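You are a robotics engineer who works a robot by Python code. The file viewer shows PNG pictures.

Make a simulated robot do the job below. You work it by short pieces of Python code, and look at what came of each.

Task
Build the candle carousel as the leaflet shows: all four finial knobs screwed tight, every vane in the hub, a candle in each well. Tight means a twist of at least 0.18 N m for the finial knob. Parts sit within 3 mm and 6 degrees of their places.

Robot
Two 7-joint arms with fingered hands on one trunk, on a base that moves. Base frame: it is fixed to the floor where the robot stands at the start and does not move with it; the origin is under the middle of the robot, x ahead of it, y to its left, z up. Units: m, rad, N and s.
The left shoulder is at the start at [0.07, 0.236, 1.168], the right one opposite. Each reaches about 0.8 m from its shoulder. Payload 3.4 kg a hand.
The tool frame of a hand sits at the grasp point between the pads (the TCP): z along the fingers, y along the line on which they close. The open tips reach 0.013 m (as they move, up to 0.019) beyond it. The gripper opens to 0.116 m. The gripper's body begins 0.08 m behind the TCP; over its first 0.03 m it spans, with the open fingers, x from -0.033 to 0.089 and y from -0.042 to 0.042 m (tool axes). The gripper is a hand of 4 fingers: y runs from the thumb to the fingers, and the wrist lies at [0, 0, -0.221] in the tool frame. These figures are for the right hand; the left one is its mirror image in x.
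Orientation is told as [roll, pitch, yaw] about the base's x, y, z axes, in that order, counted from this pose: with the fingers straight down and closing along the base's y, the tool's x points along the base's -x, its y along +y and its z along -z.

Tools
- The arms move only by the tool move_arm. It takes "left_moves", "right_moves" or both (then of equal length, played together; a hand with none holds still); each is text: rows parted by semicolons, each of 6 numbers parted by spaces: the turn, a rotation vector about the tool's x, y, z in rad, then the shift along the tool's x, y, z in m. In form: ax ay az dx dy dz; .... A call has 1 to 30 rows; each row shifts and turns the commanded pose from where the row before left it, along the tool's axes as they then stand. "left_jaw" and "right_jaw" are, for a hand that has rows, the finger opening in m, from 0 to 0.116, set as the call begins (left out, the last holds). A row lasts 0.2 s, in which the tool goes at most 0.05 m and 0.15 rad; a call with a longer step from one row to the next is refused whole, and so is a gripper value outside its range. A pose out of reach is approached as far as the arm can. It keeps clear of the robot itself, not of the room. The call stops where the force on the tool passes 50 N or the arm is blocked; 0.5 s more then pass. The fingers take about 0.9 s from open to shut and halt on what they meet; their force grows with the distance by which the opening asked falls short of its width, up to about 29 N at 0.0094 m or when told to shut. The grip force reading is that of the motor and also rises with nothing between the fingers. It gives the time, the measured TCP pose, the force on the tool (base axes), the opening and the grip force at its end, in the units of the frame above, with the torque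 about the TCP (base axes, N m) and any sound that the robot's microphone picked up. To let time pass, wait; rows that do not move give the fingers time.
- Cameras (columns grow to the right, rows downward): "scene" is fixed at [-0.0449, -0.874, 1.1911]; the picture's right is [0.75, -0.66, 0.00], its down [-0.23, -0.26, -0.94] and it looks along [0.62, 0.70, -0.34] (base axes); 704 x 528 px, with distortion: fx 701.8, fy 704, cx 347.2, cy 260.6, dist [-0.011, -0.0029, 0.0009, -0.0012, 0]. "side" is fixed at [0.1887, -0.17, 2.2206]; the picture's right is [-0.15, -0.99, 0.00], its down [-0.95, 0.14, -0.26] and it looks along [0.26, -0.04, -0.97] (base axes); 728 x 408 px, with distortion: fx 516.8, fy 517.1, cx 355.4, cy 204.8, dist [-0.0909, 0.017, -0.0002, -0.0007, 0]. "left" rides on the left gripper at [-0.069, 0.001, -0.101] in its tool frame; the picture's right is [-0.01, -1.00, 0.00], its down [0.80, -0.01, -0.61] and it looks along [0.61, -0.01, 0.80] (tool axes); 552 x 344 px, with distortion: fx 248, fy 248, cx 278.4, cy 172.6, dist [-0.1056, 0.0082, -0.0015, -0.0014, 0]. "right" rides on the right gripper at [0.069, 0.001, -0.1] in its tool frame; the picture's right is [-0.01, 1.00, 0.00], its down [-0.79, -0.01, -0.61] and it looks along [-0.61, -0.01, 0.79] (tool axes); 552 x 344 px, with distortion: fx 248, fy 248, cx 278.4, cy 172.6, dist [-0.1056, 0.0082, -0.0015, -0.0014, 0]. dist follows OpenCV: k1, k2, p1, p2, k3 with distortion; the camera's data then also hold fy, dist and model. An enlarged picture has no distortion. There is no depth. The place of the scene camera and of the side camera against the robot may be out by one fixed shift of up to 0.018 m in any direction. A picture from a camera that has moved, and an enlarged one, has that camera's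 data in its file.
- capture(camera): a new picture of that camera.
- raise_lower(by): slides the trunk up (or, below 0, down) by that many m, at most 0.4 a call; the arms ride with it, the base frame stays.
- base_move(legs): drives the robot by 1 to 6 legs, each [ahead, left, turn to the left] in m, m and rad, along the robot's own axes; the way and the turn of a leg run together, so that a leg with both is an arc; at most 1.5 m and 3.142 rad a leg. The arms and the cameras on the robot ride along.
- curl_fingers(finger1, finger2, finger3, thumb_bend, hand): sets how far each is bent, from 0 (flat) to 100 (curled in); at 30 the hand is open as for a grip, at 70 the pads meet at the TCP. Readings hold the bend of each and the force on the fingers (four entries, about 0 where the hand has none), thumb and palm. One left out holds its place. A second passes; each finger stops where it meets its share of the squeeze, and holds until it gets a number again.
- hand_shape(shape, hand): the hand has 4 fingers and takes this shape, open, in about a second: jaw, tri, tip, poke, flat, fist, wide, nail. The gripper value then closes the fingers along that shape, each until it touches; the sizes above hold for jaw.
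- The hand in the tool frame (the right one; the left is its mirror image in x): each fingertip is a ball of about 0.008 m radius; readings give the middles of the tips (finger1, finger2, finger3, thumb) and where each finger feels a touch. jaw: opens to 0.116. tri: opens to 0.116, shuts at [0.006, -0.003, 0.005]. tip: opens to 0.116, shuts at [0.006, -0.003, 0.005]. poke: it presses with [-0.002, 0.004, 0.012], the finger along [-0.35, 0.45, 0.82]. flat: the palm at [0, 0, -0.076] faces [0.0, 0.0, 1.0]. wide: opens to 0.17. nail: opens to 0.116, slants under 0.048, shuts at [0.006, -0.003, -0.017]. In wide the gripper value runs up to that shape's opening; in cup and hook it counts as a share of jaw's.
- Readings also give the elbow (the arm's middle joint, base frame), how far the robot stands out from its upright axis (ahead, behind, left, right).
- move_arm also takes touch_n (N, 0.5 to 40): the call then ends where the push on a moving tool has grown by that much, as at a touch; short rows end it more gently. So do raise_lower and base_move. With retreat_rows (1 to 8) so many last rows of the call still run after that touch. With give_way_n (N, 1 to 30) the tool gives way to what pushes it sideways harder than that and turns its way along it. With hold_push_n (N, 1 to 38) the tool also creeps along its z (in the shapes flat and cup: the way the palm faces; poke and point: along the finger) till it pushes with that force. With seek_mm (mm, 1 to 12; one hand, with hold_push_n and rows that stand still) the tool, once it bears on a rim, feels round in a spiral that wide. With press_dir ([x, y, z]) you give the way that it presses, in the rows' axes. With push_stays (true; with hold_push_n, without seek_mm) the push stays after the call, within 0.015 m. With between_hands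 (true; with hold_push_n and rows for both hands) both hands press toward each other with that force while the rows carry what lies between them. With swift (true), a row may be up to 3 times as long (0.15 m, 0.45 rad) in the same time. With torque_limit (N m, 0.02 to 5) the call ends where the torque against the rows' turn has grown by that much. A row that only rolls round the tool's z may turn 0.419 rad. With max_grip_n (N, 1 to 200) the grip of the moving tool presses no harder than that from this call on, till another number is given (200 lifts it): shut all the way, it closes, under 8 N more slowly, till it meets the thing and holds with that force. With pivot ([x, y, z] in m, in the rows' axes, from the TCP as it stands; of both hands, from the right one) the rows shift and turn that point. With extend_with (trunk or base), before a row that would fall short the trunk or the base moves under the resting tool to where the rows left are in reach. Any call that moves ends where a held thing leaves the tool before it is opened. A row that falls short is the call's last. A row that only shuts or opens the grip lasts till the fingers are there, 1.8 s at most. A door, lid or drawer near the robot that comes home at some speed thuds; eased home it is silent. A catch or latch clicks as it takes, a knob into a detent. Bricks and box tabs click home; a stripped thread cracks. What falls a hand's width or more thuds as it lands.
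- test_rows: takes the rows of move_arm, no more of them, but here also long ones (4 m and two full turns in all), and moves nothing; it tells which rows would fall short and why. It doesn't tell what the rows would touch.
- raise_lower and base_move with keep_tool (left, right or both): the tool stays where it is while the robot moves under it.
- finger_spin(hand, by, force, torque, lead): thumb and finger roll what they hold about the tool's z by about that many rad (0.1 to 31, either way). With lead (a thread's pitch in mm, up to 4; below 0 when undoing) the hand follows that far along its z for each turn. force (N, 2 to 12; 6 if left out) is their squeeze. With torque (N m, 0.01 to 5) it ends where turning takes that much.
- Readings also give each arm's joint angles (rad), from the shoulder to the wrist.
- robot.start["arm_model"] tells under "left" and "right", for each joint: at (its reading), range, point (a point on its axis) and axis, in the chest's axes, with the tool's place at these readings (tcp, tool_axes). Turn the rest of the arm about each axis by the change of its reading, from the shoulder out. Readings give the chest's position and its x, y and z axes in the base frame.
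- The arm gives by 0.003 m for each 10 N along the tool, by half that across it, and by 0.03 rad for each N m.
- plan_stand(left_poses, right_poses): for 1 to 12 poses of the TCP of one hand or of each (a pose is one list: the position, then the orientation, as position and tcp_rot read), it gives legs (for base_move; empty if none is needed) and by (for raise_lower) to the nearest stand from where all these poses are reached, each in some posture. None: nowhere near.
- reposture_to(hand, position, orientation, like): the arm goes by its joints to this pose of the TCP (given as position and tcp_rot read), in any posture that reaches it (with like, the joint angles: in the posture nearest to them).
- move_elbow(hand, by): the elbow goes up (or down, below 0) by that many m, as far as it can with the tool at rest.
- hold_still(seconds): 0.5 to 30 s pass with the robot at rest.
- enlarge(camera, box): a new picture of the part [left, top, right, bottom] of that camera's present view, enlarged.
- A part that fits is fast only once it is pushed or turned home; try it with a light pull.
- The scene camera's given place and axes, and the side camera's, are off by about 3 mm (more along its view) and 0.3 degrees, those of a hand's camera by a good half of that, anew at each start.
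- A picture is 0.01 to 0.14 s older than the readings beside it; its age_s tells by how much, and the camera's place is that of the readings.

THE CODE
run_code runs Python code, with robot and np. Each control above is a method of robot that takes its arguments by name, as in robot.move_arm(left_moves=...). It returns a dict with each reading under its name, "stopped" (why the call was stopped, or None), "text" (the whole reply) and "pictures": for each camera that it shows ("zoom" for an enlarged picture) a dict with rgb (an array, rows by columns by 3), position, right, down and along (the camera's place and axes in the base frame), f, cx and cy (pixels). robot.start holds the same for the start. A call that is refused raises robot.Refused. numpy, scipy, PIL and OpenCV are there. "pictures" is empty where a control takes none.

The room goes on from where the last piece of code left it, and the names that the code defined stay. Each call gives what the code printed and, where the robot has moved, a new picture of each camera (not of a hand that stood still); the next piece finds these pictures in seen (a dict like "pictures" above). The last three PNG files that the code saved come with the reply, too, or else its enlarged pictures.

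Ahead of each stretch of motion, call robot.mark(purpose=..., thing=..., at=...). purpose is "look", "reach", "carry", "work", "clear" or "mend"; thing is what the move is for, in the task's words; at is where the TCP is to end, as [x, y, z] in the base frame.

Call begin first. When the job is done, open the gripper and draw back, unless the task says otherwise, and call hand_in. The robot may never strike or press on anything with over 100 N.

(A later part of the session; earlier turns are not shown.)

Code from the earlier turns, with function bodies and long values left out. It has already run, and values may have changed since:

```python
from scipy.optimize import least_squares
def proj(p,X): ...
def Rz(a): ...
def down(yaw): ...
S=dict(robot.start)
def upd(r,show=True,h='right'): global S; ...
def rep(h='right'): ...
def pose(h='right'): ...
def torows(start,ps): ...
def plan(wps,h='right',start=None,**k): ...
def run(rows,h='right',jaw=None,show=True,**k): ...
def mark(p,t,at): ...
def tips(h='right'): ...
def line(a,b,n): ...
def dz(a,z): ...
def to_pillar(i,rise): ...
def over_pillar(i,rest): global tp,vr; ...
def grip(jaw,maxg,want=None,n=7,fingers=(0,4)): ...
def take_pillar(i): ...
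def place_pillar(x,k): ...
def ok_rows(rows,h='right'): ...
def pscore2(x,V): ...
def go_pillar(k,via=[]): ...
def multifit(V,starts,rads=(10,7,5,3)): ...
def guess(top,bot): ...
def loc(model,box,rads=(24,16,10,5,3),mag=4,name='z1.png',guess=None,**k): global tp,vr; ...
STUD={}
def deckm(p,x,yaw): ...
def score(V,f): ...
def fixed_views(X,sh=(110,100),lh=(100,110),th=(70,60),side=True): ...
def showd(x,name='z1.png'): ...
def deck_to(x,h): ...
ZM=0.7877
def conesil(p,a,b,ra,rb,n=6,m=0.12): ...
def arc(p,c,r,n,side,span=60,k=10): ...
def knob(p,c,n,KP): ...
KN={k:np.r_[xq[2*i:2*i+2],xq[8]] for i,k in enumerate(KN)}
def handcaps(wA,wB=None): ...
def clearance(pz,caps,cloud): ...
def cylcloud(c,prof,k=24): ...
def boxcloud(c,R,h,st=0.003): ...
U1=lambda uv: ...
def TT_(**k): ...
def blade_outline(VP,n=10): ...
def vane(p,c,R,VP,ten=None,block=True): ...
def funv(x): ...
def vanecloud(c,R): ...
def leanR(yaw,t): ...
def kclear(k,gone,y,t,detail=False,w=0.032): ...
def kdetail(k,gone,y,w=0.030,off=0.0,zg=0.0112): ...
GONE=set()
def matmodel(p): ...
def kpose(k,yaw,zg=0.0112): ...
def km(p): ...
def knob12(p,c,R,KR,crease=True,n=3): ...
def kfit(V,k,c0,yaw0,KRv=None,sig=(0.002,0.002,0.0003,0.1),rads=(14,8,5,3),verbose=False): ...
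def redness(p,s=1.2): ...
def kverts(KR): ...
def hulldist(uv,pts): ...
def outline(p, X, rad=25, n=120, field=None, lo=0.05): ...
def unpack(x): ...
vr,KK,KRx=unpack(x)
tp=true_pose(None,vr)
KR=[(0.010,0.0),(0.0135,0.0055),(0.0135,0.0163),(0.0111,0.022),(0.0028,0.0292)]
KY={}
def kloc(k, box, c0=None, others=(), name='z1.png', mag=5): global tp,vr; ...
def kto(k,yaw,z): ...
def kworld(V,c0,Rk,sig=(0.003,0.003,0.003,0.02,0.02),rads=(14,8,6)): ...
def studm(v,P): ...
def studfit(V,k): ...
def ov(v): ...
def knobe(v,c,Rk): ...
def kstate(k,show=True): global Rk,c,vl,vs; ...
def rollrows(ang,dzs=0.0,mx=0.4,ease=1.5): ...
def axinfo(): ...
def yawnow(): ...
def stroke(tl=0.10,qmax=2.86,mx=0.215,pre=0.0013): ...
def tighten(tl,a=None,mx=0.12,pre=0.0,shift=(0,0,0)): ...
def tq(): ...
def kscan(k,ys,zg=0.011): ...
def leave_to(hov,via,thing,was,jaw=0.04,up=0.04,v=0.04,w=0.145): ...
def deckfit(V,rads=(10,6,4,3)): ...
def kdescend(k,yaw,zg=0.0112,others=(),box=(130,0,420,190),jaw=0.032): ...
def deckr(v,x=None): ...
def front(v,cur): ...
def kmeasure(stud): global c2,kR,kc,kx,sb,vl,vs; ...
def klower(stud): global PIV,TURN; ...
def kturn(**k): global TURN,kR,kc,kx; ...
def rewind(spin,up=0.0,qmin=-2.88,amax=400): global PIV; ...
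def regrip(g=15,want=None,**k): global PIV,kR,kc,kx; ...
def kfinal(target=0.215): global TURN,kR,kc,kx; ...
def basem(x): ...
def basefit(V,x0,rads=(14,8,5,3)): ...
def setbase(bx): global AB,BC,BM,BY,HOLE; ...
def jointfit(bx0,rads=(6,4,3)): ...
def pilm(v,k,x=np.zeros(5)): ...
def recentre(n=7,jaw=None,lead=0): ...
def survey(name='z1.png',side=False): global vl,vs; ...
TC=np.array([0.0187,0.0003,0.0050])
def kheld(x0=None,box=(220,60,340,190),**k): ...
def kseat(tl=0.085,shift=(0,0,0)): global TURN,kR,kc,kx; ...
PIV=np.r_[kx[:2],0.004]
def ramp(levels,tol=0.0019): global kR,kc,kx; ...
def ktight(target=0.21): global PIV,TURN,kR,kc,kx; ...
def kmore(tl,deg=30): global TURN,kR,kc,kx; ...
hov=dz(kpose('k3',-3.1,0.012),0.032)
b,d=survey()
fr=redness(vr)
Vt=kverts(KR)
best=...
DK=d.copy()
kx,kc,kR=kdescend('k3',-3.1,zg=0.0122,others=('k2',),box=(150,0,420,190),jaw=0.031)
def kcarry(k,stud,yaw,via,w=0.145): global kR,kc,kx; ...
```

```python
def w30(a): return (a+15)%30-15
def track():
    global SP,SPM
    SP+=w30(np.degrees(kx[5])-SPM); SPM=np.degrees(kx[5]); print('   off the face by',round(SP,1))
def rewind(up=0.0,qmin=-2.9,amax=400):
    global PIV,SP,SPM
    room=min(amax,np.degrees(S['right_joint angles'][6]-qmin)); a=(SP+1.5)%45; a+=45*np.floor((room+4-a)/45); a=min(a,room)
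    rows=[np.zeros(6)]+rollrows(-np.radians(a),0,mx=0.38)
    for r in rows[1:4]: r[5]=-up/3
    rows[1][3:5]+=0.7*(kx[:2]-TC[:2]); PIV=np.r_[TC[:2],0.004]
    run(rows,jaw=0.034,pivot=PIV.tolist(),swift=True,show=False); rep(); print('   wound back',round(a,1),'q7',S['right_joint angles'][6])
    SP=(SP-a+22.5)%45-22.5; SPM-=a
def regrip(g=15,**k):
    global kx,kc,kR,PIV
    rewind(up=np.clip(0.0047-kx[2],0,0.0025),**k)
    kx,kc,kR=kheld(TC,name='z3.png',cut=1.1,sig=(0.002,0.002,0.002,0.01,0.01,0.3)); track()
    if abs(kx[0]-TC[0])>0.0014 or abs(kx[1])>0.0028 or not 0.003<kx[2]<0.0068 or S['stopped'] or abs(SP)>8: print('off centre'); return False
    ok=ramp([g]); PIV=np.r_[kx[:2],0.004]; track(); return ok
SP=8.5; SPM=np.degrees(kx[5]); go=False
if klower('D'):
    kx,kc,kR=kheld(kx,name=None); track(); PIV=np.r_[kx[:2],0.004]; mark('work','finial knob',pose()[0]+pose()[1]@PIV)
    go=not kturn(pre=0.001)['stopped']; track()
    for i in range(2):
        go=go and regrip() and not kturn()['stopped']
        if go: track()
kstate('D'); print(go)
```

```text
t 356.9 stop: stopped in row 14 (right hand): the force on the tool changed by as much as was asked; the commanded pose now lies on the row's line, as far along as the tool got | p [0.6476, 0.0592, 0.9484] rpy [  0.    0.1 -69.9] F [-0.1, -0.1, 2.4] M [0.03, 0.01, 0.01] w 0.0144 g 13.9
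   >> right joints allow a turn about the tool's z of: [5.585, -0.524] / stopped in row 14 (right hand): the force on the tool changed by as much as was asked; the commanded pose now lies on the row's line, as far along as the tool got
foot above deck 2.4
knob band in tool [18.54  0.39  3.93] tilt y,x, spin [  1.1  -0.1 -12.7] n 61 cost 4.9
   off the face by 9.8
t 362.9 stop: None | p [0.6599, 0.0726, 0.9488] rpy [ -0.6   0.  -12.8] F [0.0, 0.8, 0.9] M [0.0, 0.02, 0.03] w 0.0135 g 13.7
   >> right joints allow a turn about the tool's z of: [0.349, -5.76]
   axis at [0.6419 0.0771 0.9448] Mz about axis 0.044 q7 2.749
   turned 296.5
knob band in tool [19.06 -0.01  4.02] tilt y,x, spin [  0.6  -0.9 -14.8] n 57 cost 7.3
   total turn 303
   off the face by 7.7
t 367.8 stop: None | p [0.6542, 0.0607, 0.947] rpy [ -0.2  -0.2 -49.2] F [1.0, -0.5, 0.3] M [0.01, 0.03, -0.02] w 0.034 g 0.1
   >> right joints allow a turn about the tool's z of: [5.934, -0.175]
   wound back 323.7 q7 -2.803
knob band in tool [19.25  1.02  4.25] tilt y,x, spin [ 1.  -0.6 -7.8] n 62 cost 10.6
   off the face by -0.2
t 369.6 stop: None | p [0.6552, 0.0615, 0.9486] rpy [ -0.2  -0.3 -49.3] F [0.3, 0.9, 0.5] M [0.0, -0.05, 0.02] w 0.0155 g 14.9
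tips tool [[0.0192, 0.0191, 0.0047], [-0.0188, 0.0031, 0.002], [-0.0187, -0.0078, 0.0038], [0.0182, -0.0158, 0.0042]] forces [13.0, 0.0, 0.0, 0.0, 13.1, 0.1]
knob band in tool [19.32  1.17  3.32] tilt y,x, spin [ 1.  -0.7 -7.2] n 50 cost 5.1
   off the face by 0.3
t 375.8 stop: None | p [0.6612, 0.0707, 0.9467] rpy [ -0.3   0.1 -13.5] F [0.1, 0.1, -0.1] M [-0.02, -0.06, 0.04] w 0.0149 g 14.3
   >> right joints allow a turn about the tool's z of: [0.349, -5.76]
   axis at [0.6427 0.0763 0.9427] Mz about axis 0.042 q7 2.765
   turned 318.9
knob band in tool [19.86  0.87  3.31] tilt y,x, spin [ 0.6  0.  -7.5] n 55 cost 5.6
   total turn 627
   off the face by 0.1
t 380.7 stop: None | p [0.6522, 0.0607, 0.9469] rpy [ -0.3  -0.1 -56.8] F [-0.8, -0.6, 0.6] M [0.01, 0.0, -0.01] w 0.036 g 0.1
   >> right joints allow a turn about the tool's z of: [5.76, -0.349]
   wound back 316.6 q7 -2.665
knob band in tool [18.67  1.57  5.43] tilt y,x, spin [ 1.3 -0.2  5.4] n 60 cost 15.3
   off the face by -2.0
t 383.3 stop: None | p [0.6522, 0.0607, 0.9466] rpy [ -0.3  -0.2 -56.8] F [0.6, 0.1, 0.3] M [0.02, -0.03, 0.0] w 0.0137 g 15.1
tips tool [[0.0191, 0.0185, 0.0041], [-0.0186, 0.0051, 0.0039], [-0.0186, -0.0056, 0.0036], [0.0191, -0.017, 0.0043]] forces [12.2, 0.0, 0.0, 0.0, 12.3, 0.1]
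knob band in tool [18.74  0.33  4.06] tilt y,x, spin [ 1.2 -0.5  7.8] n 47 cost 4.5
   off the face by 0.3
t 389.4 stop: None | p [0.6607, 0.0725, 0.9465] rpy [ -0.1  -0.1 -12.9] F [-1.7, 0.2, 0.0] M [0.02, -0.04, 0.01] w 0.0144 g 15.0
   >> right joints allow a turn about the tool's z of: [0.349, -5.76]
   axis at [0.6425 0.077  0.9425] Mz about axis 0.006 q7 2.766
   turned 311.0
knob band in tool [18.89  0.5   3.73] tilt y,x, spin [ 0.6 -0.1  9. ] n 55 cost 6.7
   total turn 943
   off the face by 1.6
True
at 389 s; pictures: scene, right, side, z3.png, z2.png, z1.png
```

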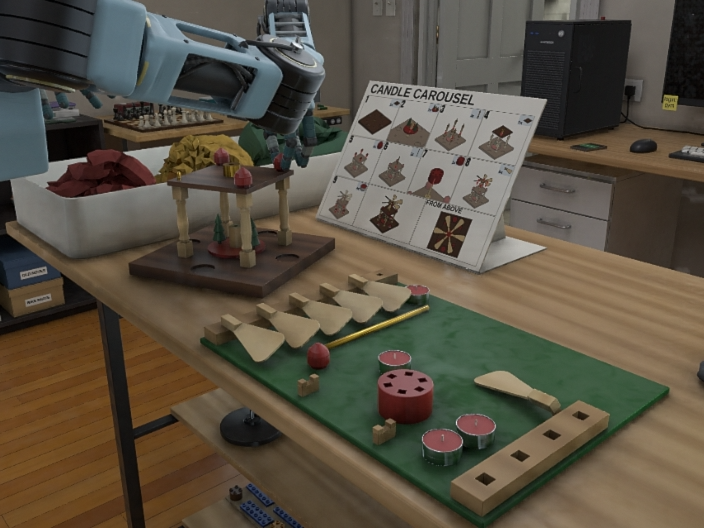

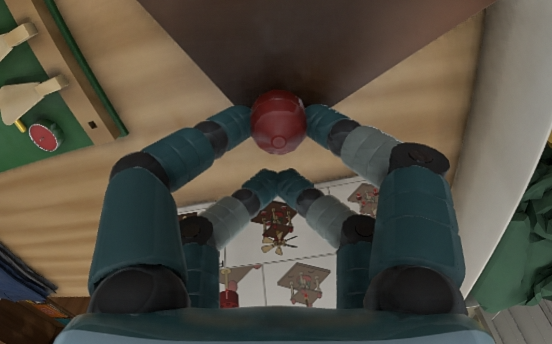

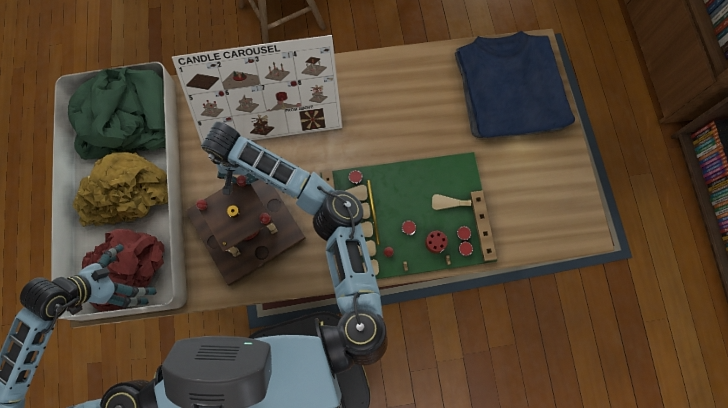

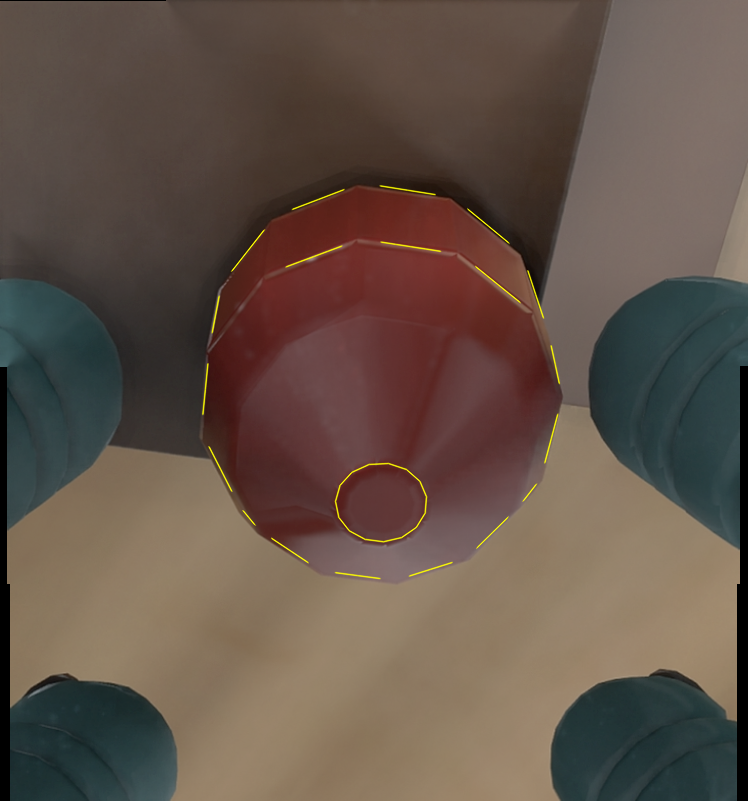

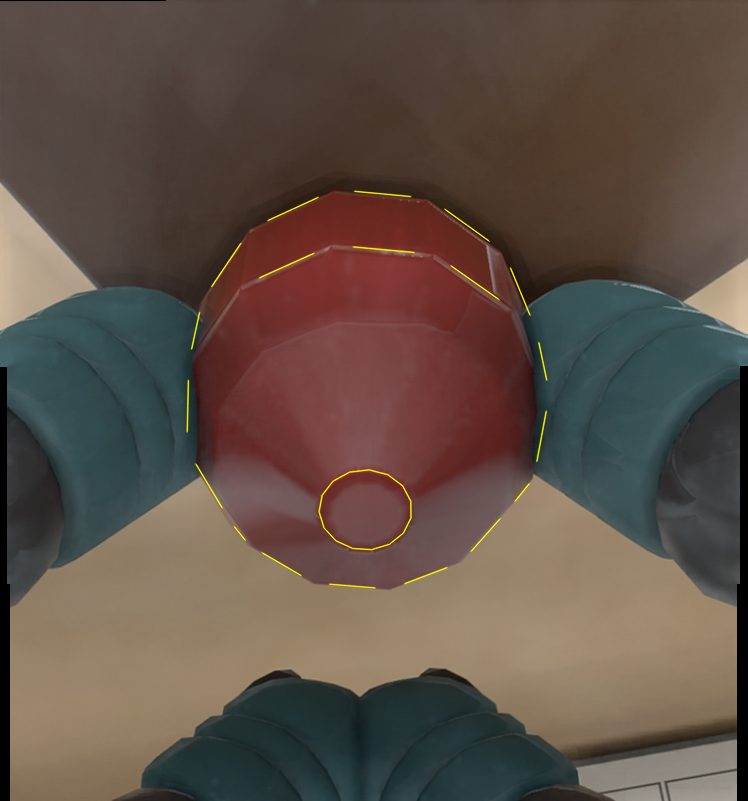

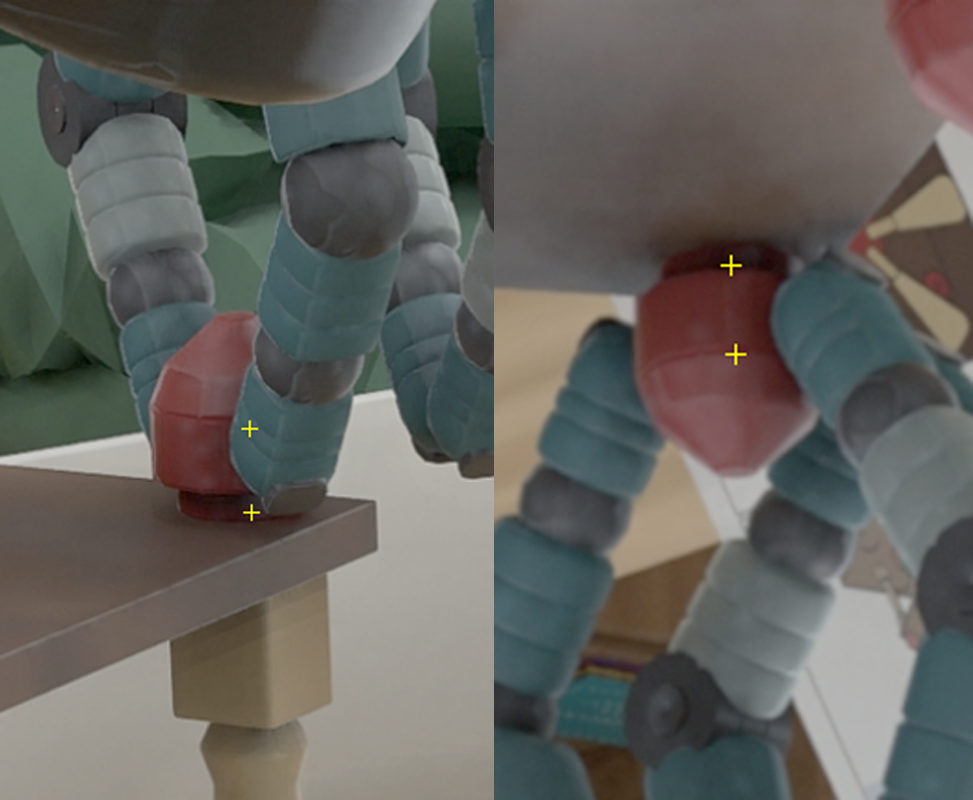

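```python
def kfinal(target=0.27):
    global TURN,kx,kc,kR,PIV
    PIV=np.r_[kx[:2],0.004]; fast=np.radians(max(0,1112-TURN)); n=int(fast/0.148)
    seq=[0.07]+[0.148]*n+[0.11]; seq+=[0.06]*30
    room=2.75-S['right_joint angles'][6]; seq=[a for a,c in zip(seq,np.cumsum(seq)) if c<room and c<np.radians(1200-TURN)]
    rows=[np.array([0,0,a,0,0,a/6283.]) for a in seq]
    for r in rows[:2]: r[5]+=0.0007
    for part in (rows[:n+2],rows[n+2:]) if len(rows)>30 else (rows,):
        y0=yawnow(); t0=0 if part[0] is rows[0] else np.clip(tq(),0.03,0.15); r=run(part,pivot=PIV.tolist(),torque_limit=target-t0); TURN+=(y0-yawnow())%360
        if r['stopped']: break
    T=[tq()]
    for i in range(2): upd(robot.hold_still(seconds=0.5),False); T.append(tq())
    print('   torque',np.round(T,3),'total turn',round(TURN)); tips(); kx,kc,kR=kheld(kx,name='z2.png'); track(); return T
if regrip(amax=330) and ramp([30]): T=kfinal()
kstate('D')
```

```text
t 394.3 stop: None | p [0.6522, 0.0612, 0.9475] rpy [ -0.3  -0.2 -55.2] F [0.5, -0.3, -0.7] M [0.01, 0.03, -0.07] w 0.0338 g 0.1
   >> right joints allow a turn about the tool's z of: [5.76, -0.175]
   wound back 318.1 q7 -2.693
knob band in tool [18.43  0.31  5.6 ] tilt y,x, spin [ 1.1 -0.6 -7.9] n 61 cost 11.0
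   off the face by -0.4
t 396.1 stop: None | p [0.6537, 0.0622, 0.9471] rpy [ -0.3  -0.3 -55.3] F [-0.1, 0.7, -1.1] M [-0.02, -0.1, 0.0] w 0.0148 g 15.0
tips tool [[0.019, 0.0185, 0.0048], [-0.0192, 0.0047, 0.0029], [-0.0195, -0.0047, 0.0029], [0.0199, -0.0167, 0.0044]] forces [14.2, 0.0, 0.1, 0.0, 14.7, 0.0]
knob band in tool [18.58  0.23  4.33] tilt y,x, spin [ 1.2 -0.5 -8.2] n 54 cost 4.4
   off the face by -0.6
t 397.1 stop: None | p [0.6537, 0.0623, 0.9471] rpy [ -0.2  -0.3 -55.3] F [-0.7, 0.9, -0.1] M [-0.02, -0.09, 0.01] w 0.0147 g 29.4
   >> right joints allow a turn about the tool's z of: [5.76, -0.175]
tips tool [[0.0187, 0.0169, 0.0043], [-0.0192, 0.0047, 0.0029], [-0.0195, -0.0047, 0.0029], [0.0199, -0.0167, 0.0044]] forces [26.8, 0.1, 0.0, 0.0, 27.2, 0.1]
knob band in tool [18.66  0.19  4.04] tilt y,x, spin [ 1.2 -0.5 -8.1] n 51 cost 4.0
t 401.9 stop: None | p [0.6297, 0.0897, 0.9476] rpy [  0.4   0.1 133.6] F [1.9, -1.7, 0.1] M [-0.01, 0.04, 0.12] w 0.015 g 28.7
   >> right joints allow a turn about the tool's z of: [2.793, -3.316]
t 406.3 stop: stopped in row 13 (right hand): the torque grew by the amount asked; the commanded pose is now the measured one | p [0.6399, 0.0947, 0.948] rpy [ 0.2  0.2 94.9] F [1.6, 0.0, 0.2] M [0.01, -0.05, 0.26] w 0.015 g 28.9
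   >> right joints allow a turn about the tool's z of: [2.094, -4.014] / stopped in row 13 (right hand): the torque grew by the amount asked; the commanded pose is now the measured one
   torque [0.23  0.203 0.222] total turn 1153
tips tool [[0.0187, 0.0169, 0.0043], [-0.0192, 0.0047, 0.0029], [-0.0195, -0.0047, 0.0029], [0.018, -0.0163, 0.0038]] forces [28.4, 0.0, 0.0, 0.0, 29.2, 0.1]
knob band in tool [18.55  0.22  4.26] tilt y,x, spin [ 0.4  0.1 -0.9] n 70 cost 14.0
   off the face by 6.6
at 407 s; pictures: scene, right, side, z3.png, z2.png, z1.png
```

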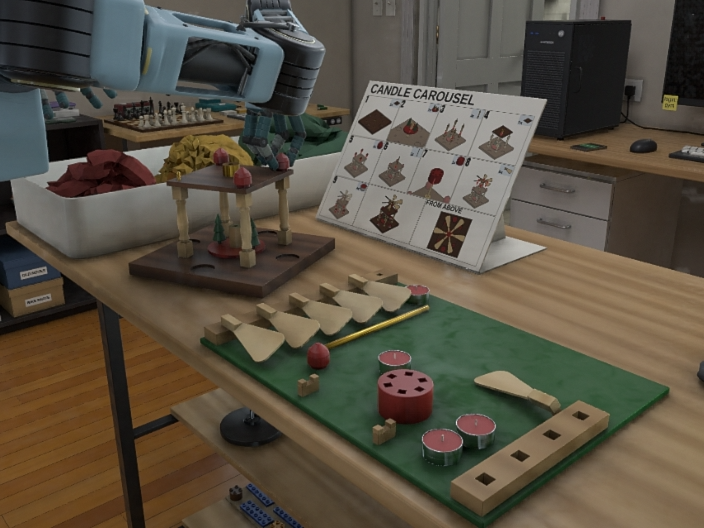

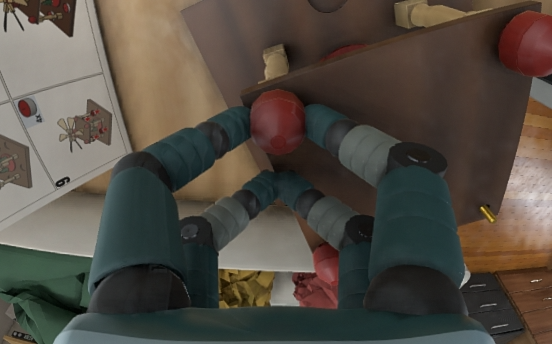

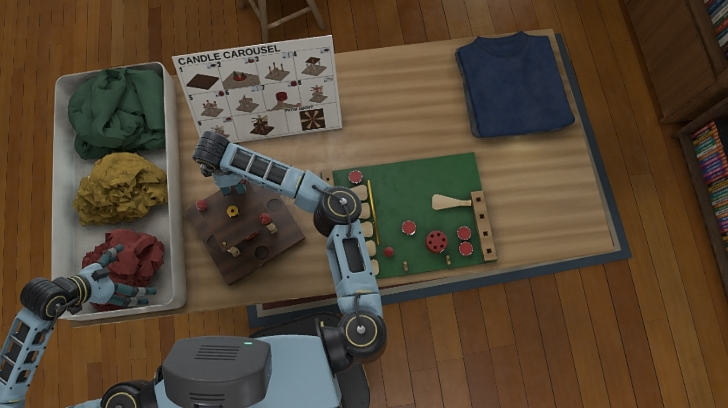

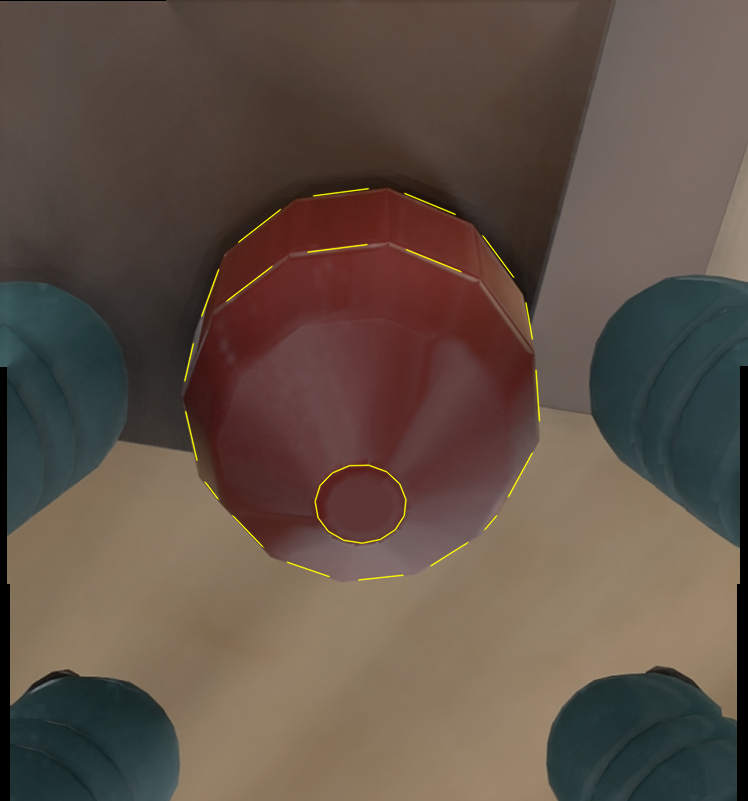

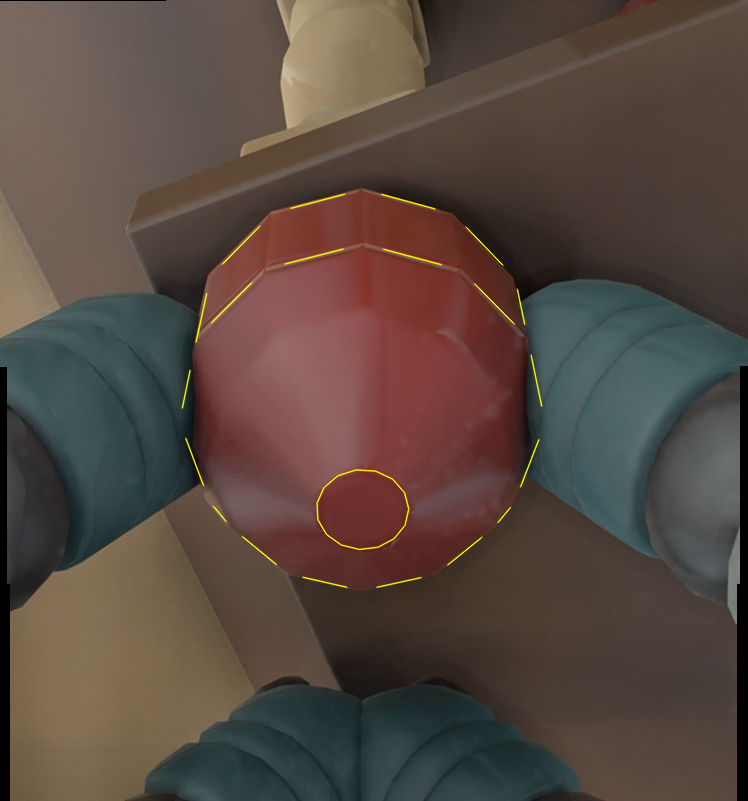

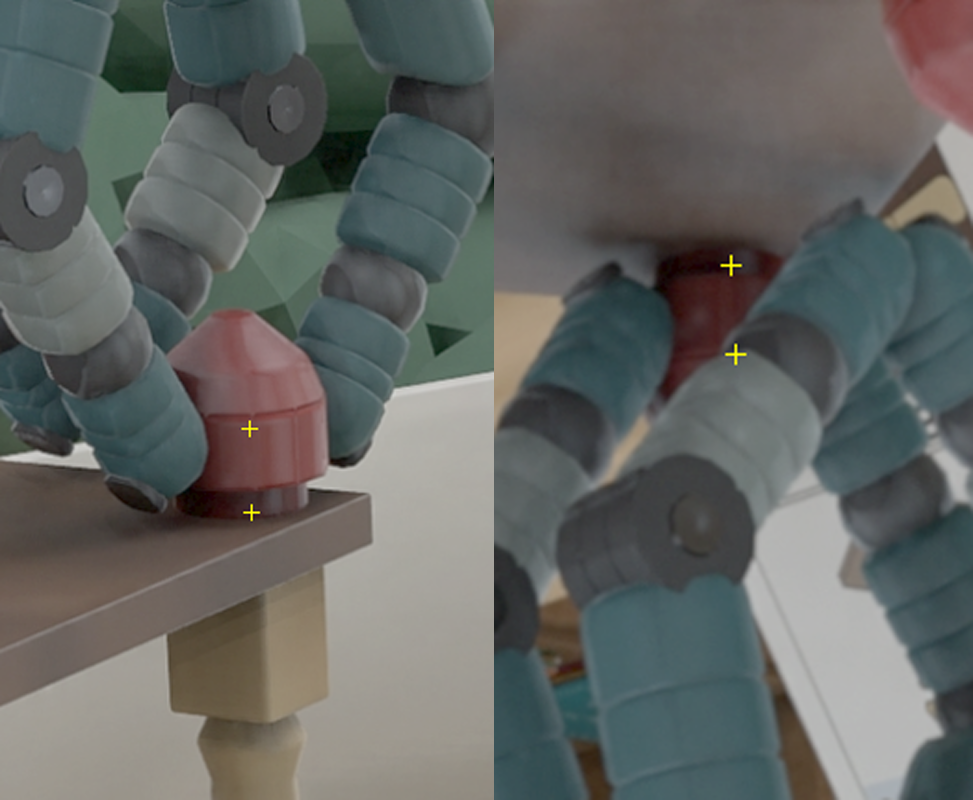

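```python
T=kmore(0.12,6); GONE.add('sD')
kscan('k2',np.arange(7-45,310,15),zg=0.0115)
```

```text
t 408.6 stop: None | p [0.6421, 0.0946, 0.9464] rpy [ 0.2  0.  89. ] F [-0.8, -0.3, 0.1] M [0.01, 0.01, 0.29] w 0.015 g 29.0
   >> right joints allow a turn about the tool's z of: [2.094, -4.014]
   torque [0.305 0.303 0.28 ] total turn 1159
tips tool [[0.0187, 0.0169, 0.0043], [-0.0192, 0.0047, 0.0029], [-0.0195, -0.0047, 0.0029], [0.018, -0.0167, 0.0047]] forces [30.2, 0.0, 0.1, 0.1, 30.1, 0.0]
knob band in tool [18.66  0.21  4.17] tilt y,x, spin [ 0.3 -0.   1.1] n 69 cost 13.8
k2 -23 [('v1', -1.4), ('v1', 0.7)]
k2 217 [('v0', -1.1), ('v0', 0.5)]
k2 232 [('v0', 4.2), ('cr0', 2.9)]
k2 247 [('cr0', 1.4), ('cr0', 0.1)]
k2 277 [('cr0', 0.7), ('cr0', 9.7)]
k2 292 [('shaft', 3.3), ('shaft', 5.3)]
k2 307 [('shaft', 0.6), ('shaft', 3.3)]
at 410 s; pictures: scene, right, side, z2.png
```

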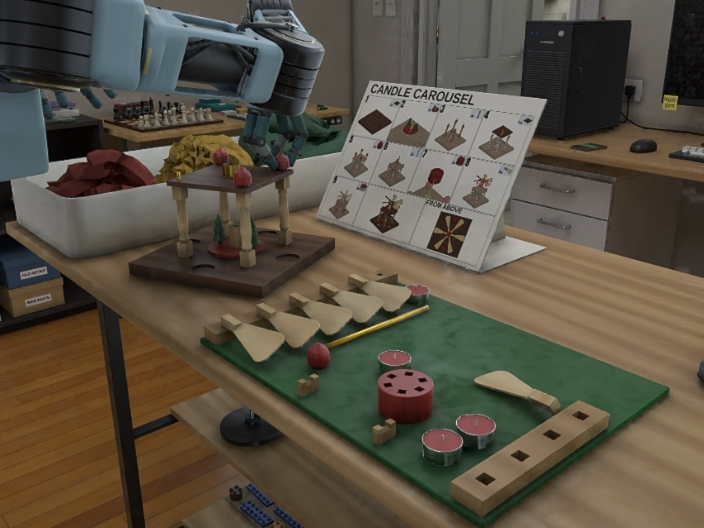

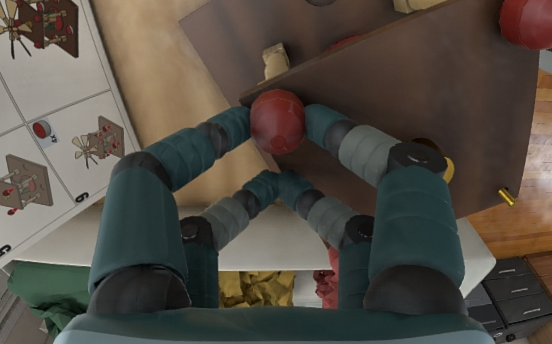

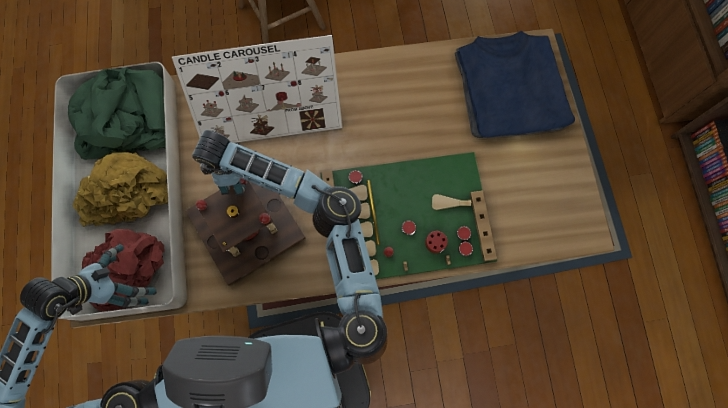

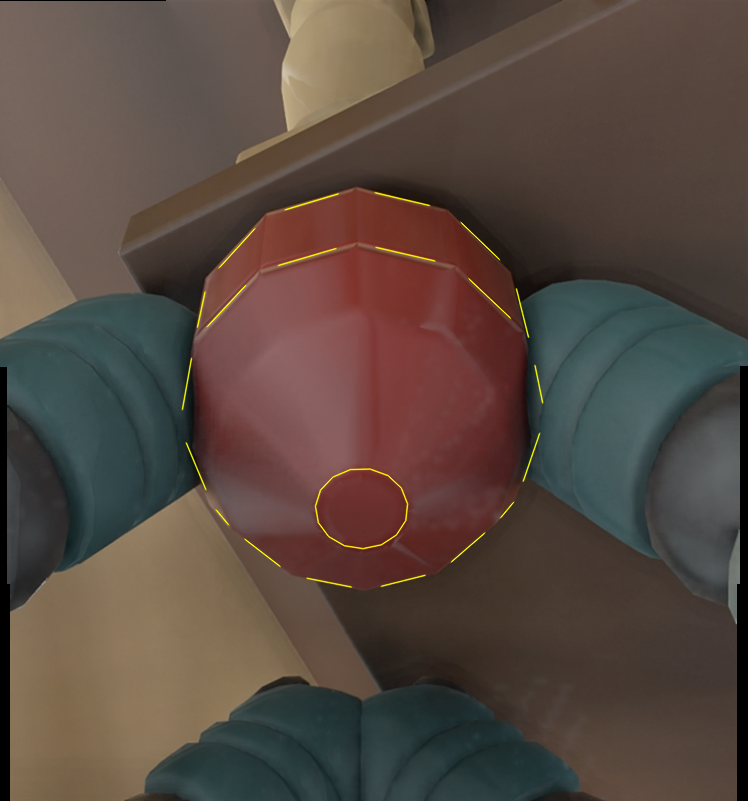

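```python
hov=dz(kpose('k2',232,0.0115),0.032)
if leave_to(hov,[(np.array([0.59,-0.10,0.975]),down(150),0.07),(np.array([0.47,-0.27,0.90]),down(215),0.05)],'finial knob','finial knob',up=0.045):
    kloc('k2',(150,0,420,190),name='z3.png'); print(KY['k2'])
    if np.linalg.norm(tp[0]-pose()[0])<0.004: kx,kc,kR=kdescend('k2',232,zg=0.0113,box=(150,0,420,190))
b,d=survey('z2.png')
```

```text
21 rows
t 411.7 stop: None | p [0.6421, 0.095, 0.9459] rpy [ 0.1  0.  88.5] F [0.5, 0.2, 0.0] M [-0.04, 0.03, 0.05] w 0.0401 g 0.1
   >> right joints allow a turn about the tool's z of: [2.094, -4.014]
t 416.5 stop: None | p [0.4125, -0.3003, 0.8365] rpy [   0.2    0.1 -127.8] F [-0.4, -0.2, -0.1] M [0.0, 0.0, -0.02] w 0.0401 g 0.1
   >> right joints allow a turn about the tool's z of: [4.712, -1.222]
n 114 cost 4.3 true-read [-0.8671 -1.4184 -1.9658]
29.504991256743814
n 114 cost 4.3 true-read [-0.8673 -1.4308 -1.9864]
t 419.3 stop: None | p [0.4154, -0.2943, 0.8053] rpy [  -0.1    0.  -127.9] F [-0.2, -0.3, -1.0] M [-0.01, 0.0, 0.02] w 0.032 g 0.0
   >> right joints allow a turn about the tool's z of: [4.712, -1.222]
tips tool [[0.019, 0.0246, 0.0038], [-0.0189, 0.0245, 0.0035], [-0.0185, -0.0245, 0.0057], [0.0194, -0.0241, 0.0052]] forces [0.0, 0.2, 0.0, 0.1, 0.0, 0.0]
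knob band in tool [17.57  0.83  4.57] tilt y,x, spin [0.2 0.2 7.4] n 65 cost 3.3
base [-1.43  7.15] 1.72 [0.51, 0.57]
deck [-0.5   1.15  0.62] [-0.27 -0.33  0.1 ] [0.71, 0.74]
A [-0.05  0.9   0.05] [-0.12 -0.12]
B [-0.76 -1.26  1.8 ] [-0.42 -0.29]
C [ 0.87  0.05 -0.37] [-0.04 -0.24]
D [-0.5   0.37  1.45] [-1.27  0.38]
at 419 s; pictures: scene, right, side, z3.png, z1.png, z2.png
```

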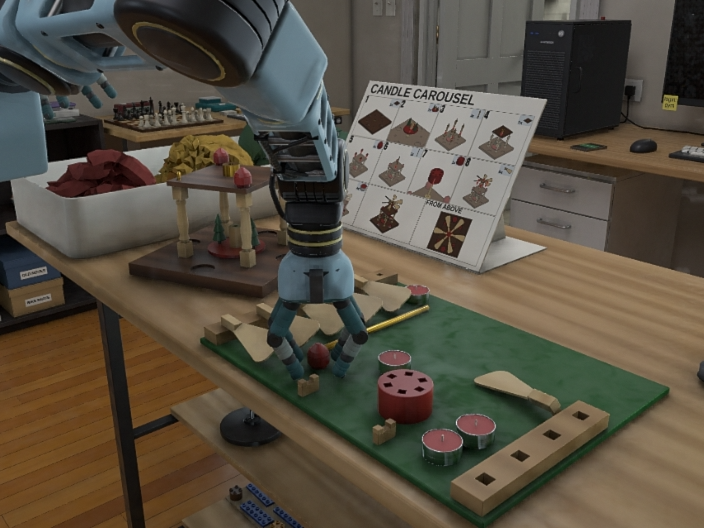

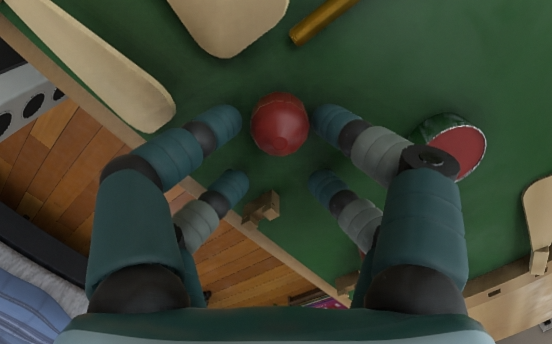

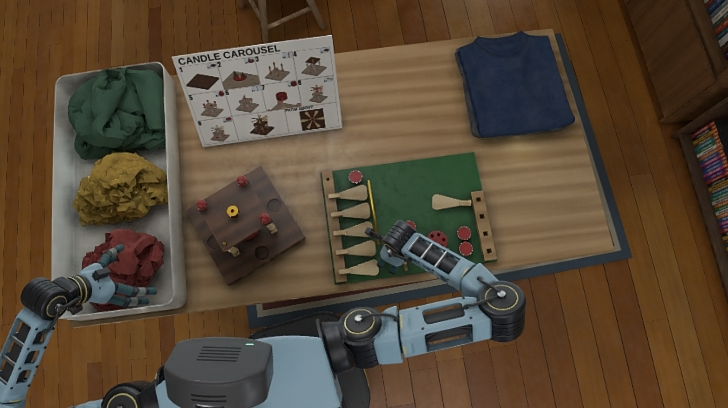

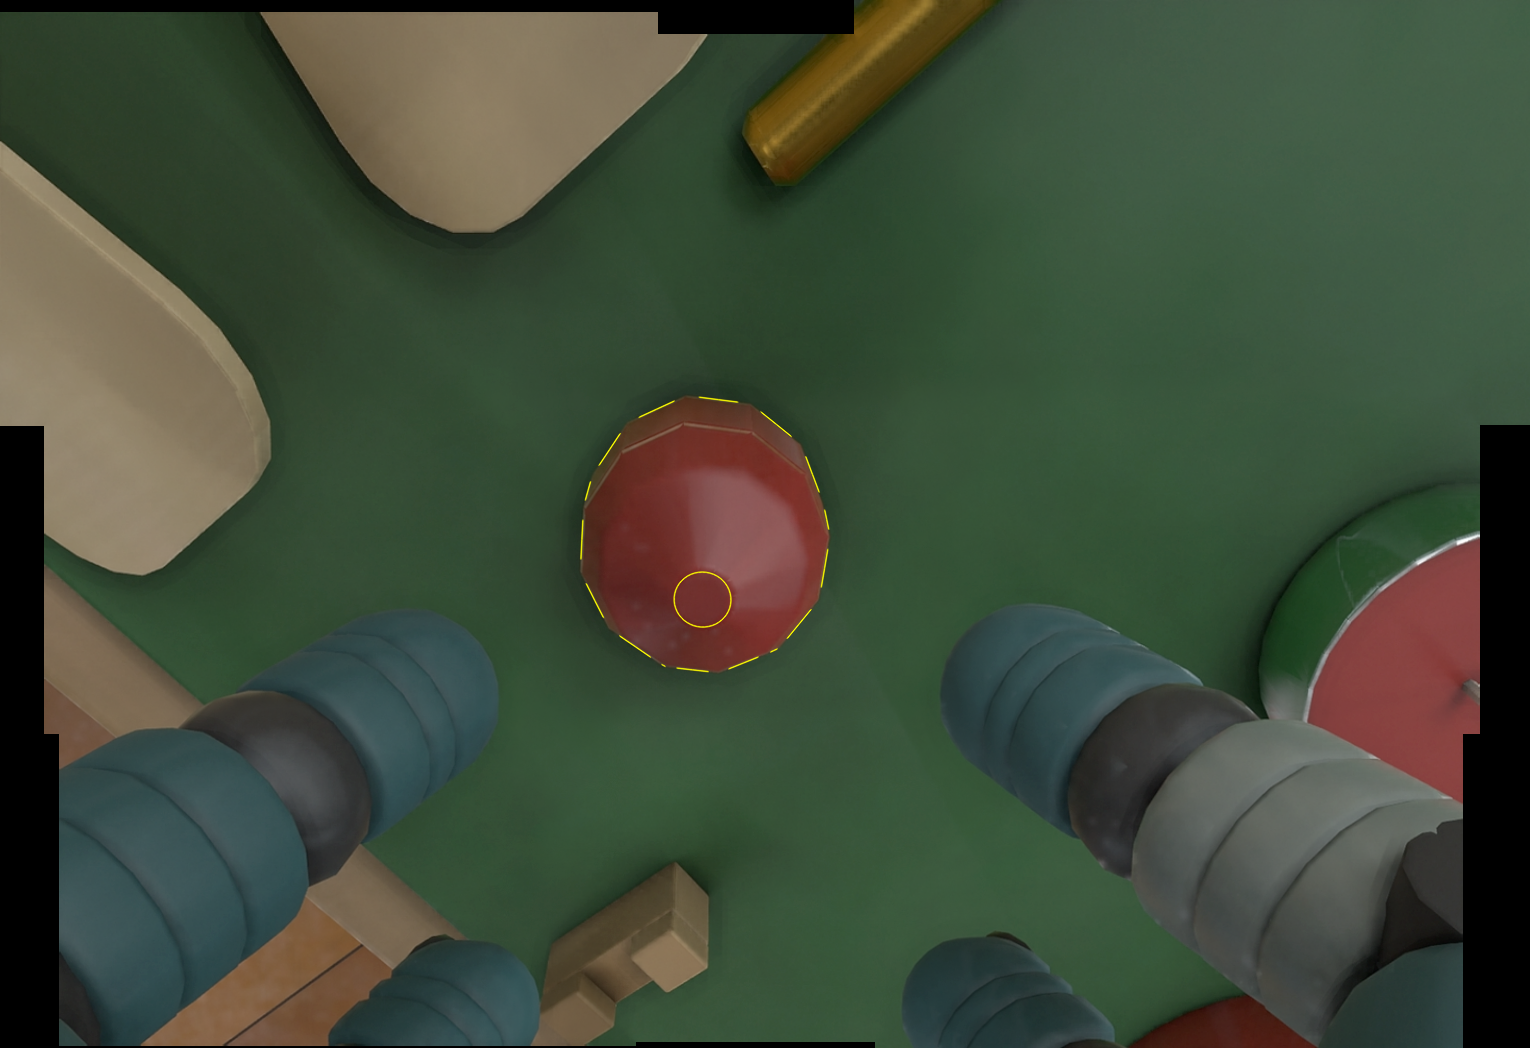

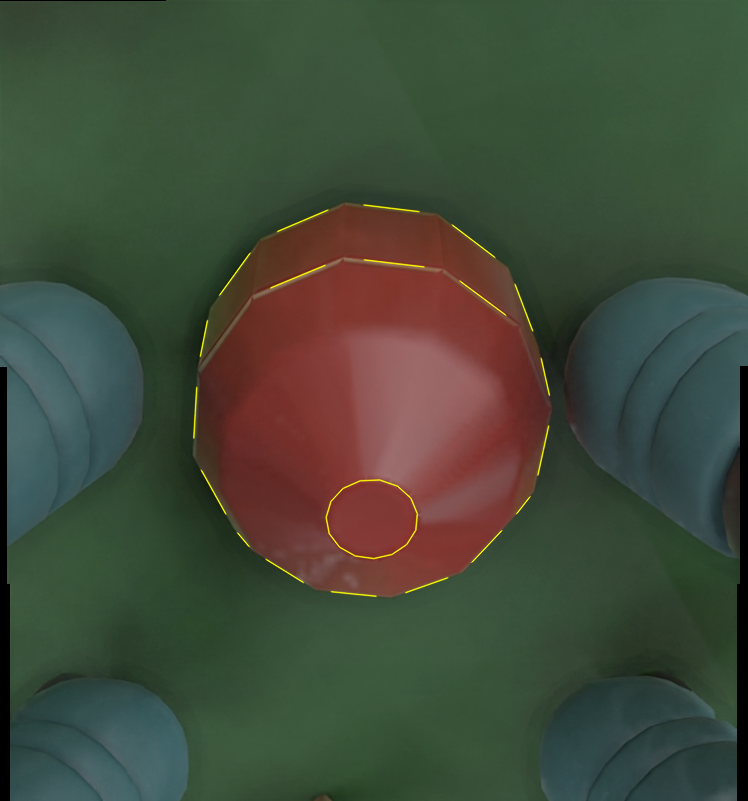

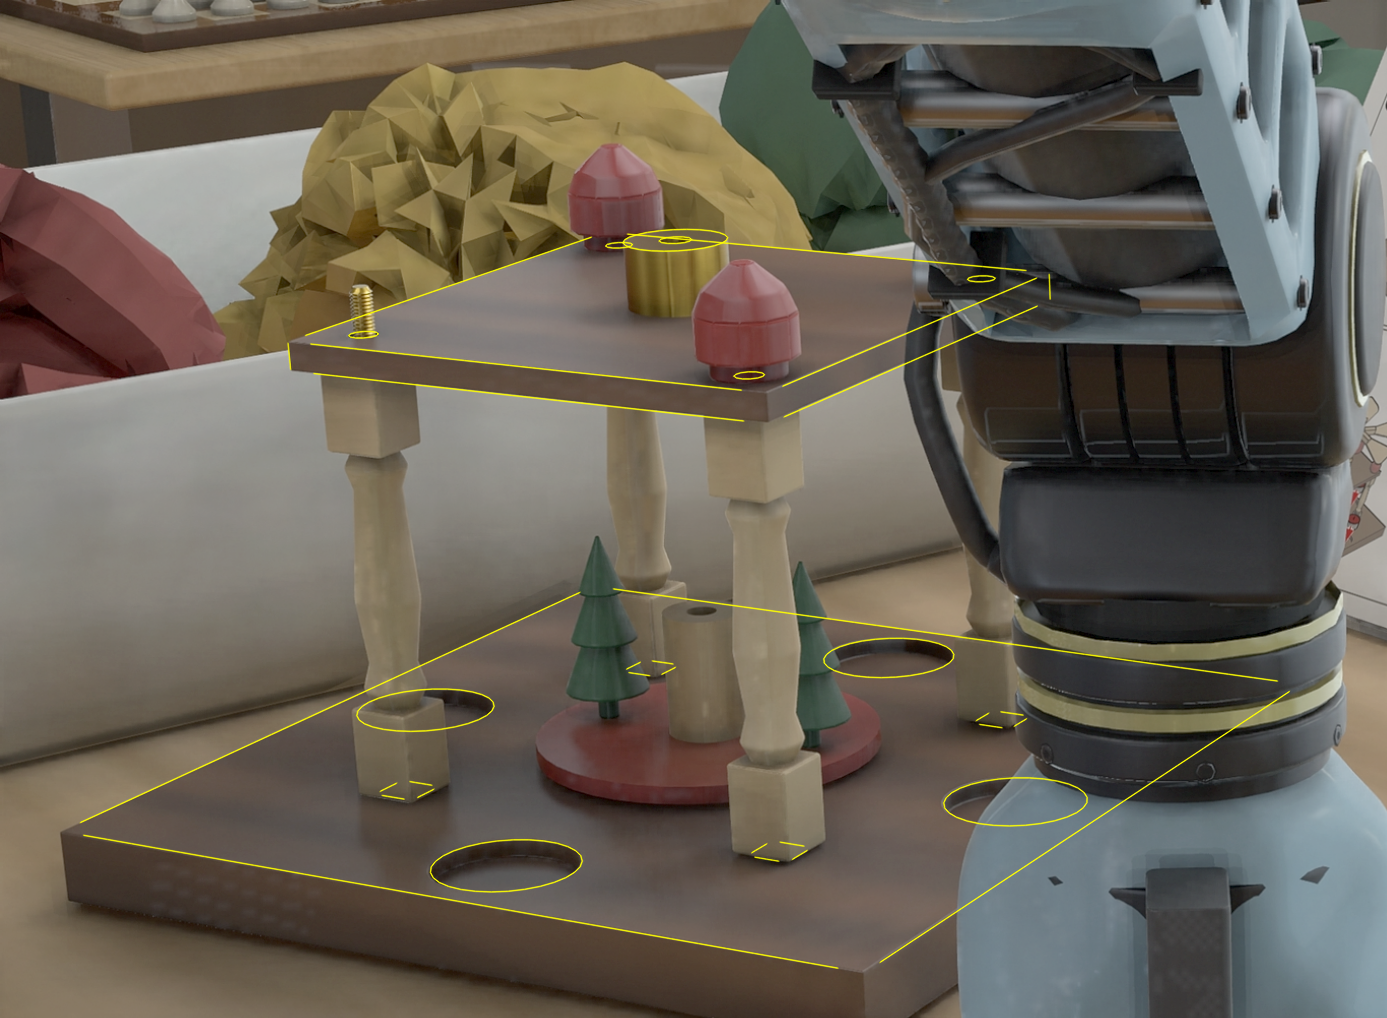

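```python
st=pose(); g=(st[0]+st[1]@np.array([-0.001,0.0004,0]),st[1]); run(torows(st,line(st,g,2)),show=False)
kx,kc,kR=kheld(TC,name=None,cut=1.1,sig=(0.002,0.002,0.002,0.01,0.01,0.3)); SP0=np.degrees(kx[5])
if abs(kx[0]-0.0188)<0.0009:
    if kcarry('k2','A',305,[(np.array([0.475,-0.26,0.925]),down(245),0.05),(np.array([0.50,-0.10,1.0]),down(275),0.05)]): kmeasure('A'); print('drift',w30(np.degrees(kx[5])-SP0))
```

```text
knob band in tool [17.76  0.57  4.87] tilt y,x, spin [0.3 0.1 7.5] n 91 cost 7.0
at 420 s; pictures: scene, side, 1988_zoom.png, 1989_zoom.png, 1990_zoom.png
```

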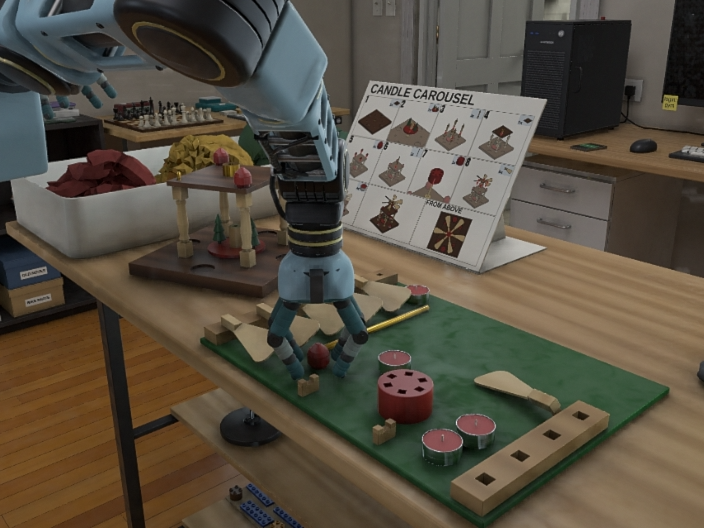

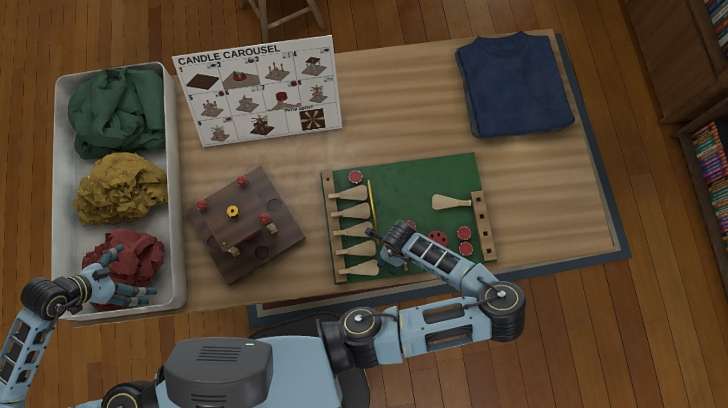

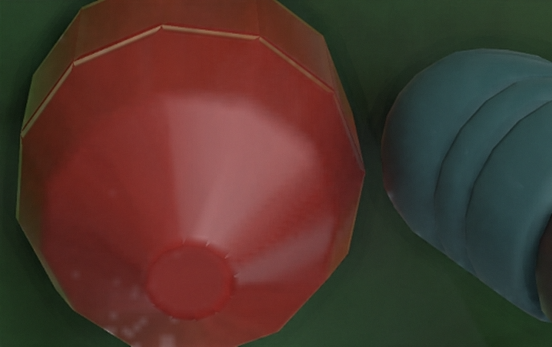

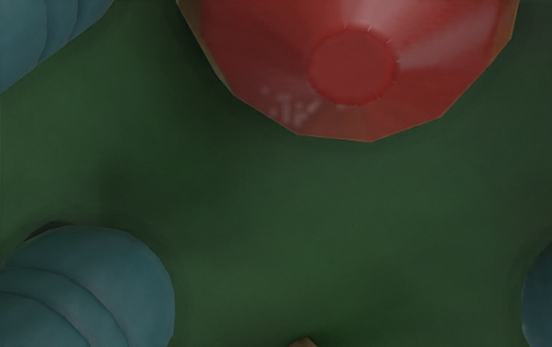

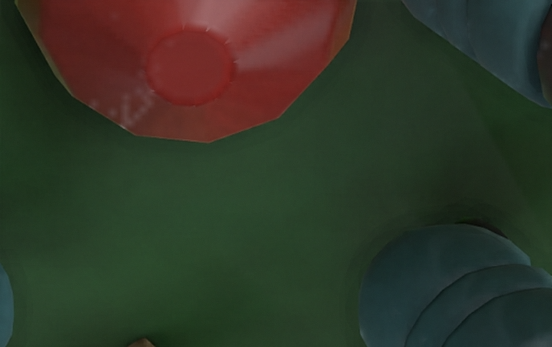

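```python
kx,kc,kR=kheld(TC,name='z3.png',cut=1.1,sig=(0.002,0.002,0.002,0.01,0.01,0.3)); SP0=np.degrees(kx[5])
if abs(kx[0]-0.0188)<0.0013:
    if kcarry('k2','A',305,[(np.array([0.475,-0.26,0.925]),down(245),0.05),(np.array([0.50,-0.10,1.0]),down(275),0.05)]): kmeasure('A'); print('drift',w30(np.degrees(kx[5])-SP0))
```

```text
knob band in tool [17.76  0.57  4.86] tilt y,x, spin [0.3 0.1 7.6] n 91 cost 7.0
t 422.1 stop: None | p [0.4134, -0.2951, 0.8042] rpy [  -0.1    0.  -127.9] F [0.0, 0.0, 0.3] M [0.02, 0.02, -0.01] w 0.0148 g 14.4
tips tool [[0.0185, 0.0175, 0.004], [-0.0185, 0.0073, 0.0027], [-0.0191, -0.0027, 0.0028], [0.0189, -0.0182, 0.0039]] forces [12.5, 0.0, 0.2, 0.0, 12.6, 0.1]
knob band in tool [17.69  0.46  3.51] tilt y,x, spin [0.9 0.7 0.6] n 63 cost 6.5
spin drift -7.0
17 [0.4944 0.1227 0.9698]
t 426.8 stop: None | p [0.4967, 0.1225, 0.9711] rpy [ -0.1  -0.2 -55.1] F [0.2, -0.5, -0.9] M [-0.01, 0.02, 0.0] w 0.0148 g 13.9
   >> right joints allow a turn about the tool's z of: [5.061, -0.698]
[1.504, 0.274, -1.421, 1.744, -1.614, 1.714, -2.14]
knob band in tool [17.44  0.51  3.88] tilt y,x, spin [-0.   0.2 -1.3] n 71 cost 9.4
stud [0.4838 0.1382] model [0.4844 0.1375]
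fit n 194 med|r| 0.5 inl 0.82 x [ 0.0009 -0.0025 -0.0013  0.0012 -0.0022  0.0023] sd [0.0002 0.0002 0.0002 0.0006 0.0008 0.0008]
true-read [ 0.4773  0.804  -3.2827]
foot - stud [ 3.7692 -0.4022 10.5782] axis [0.0056 0.2745]
drift -8.862705186321602
at 427 s; pictures: scene, right, side, z3.png, z1.png
```

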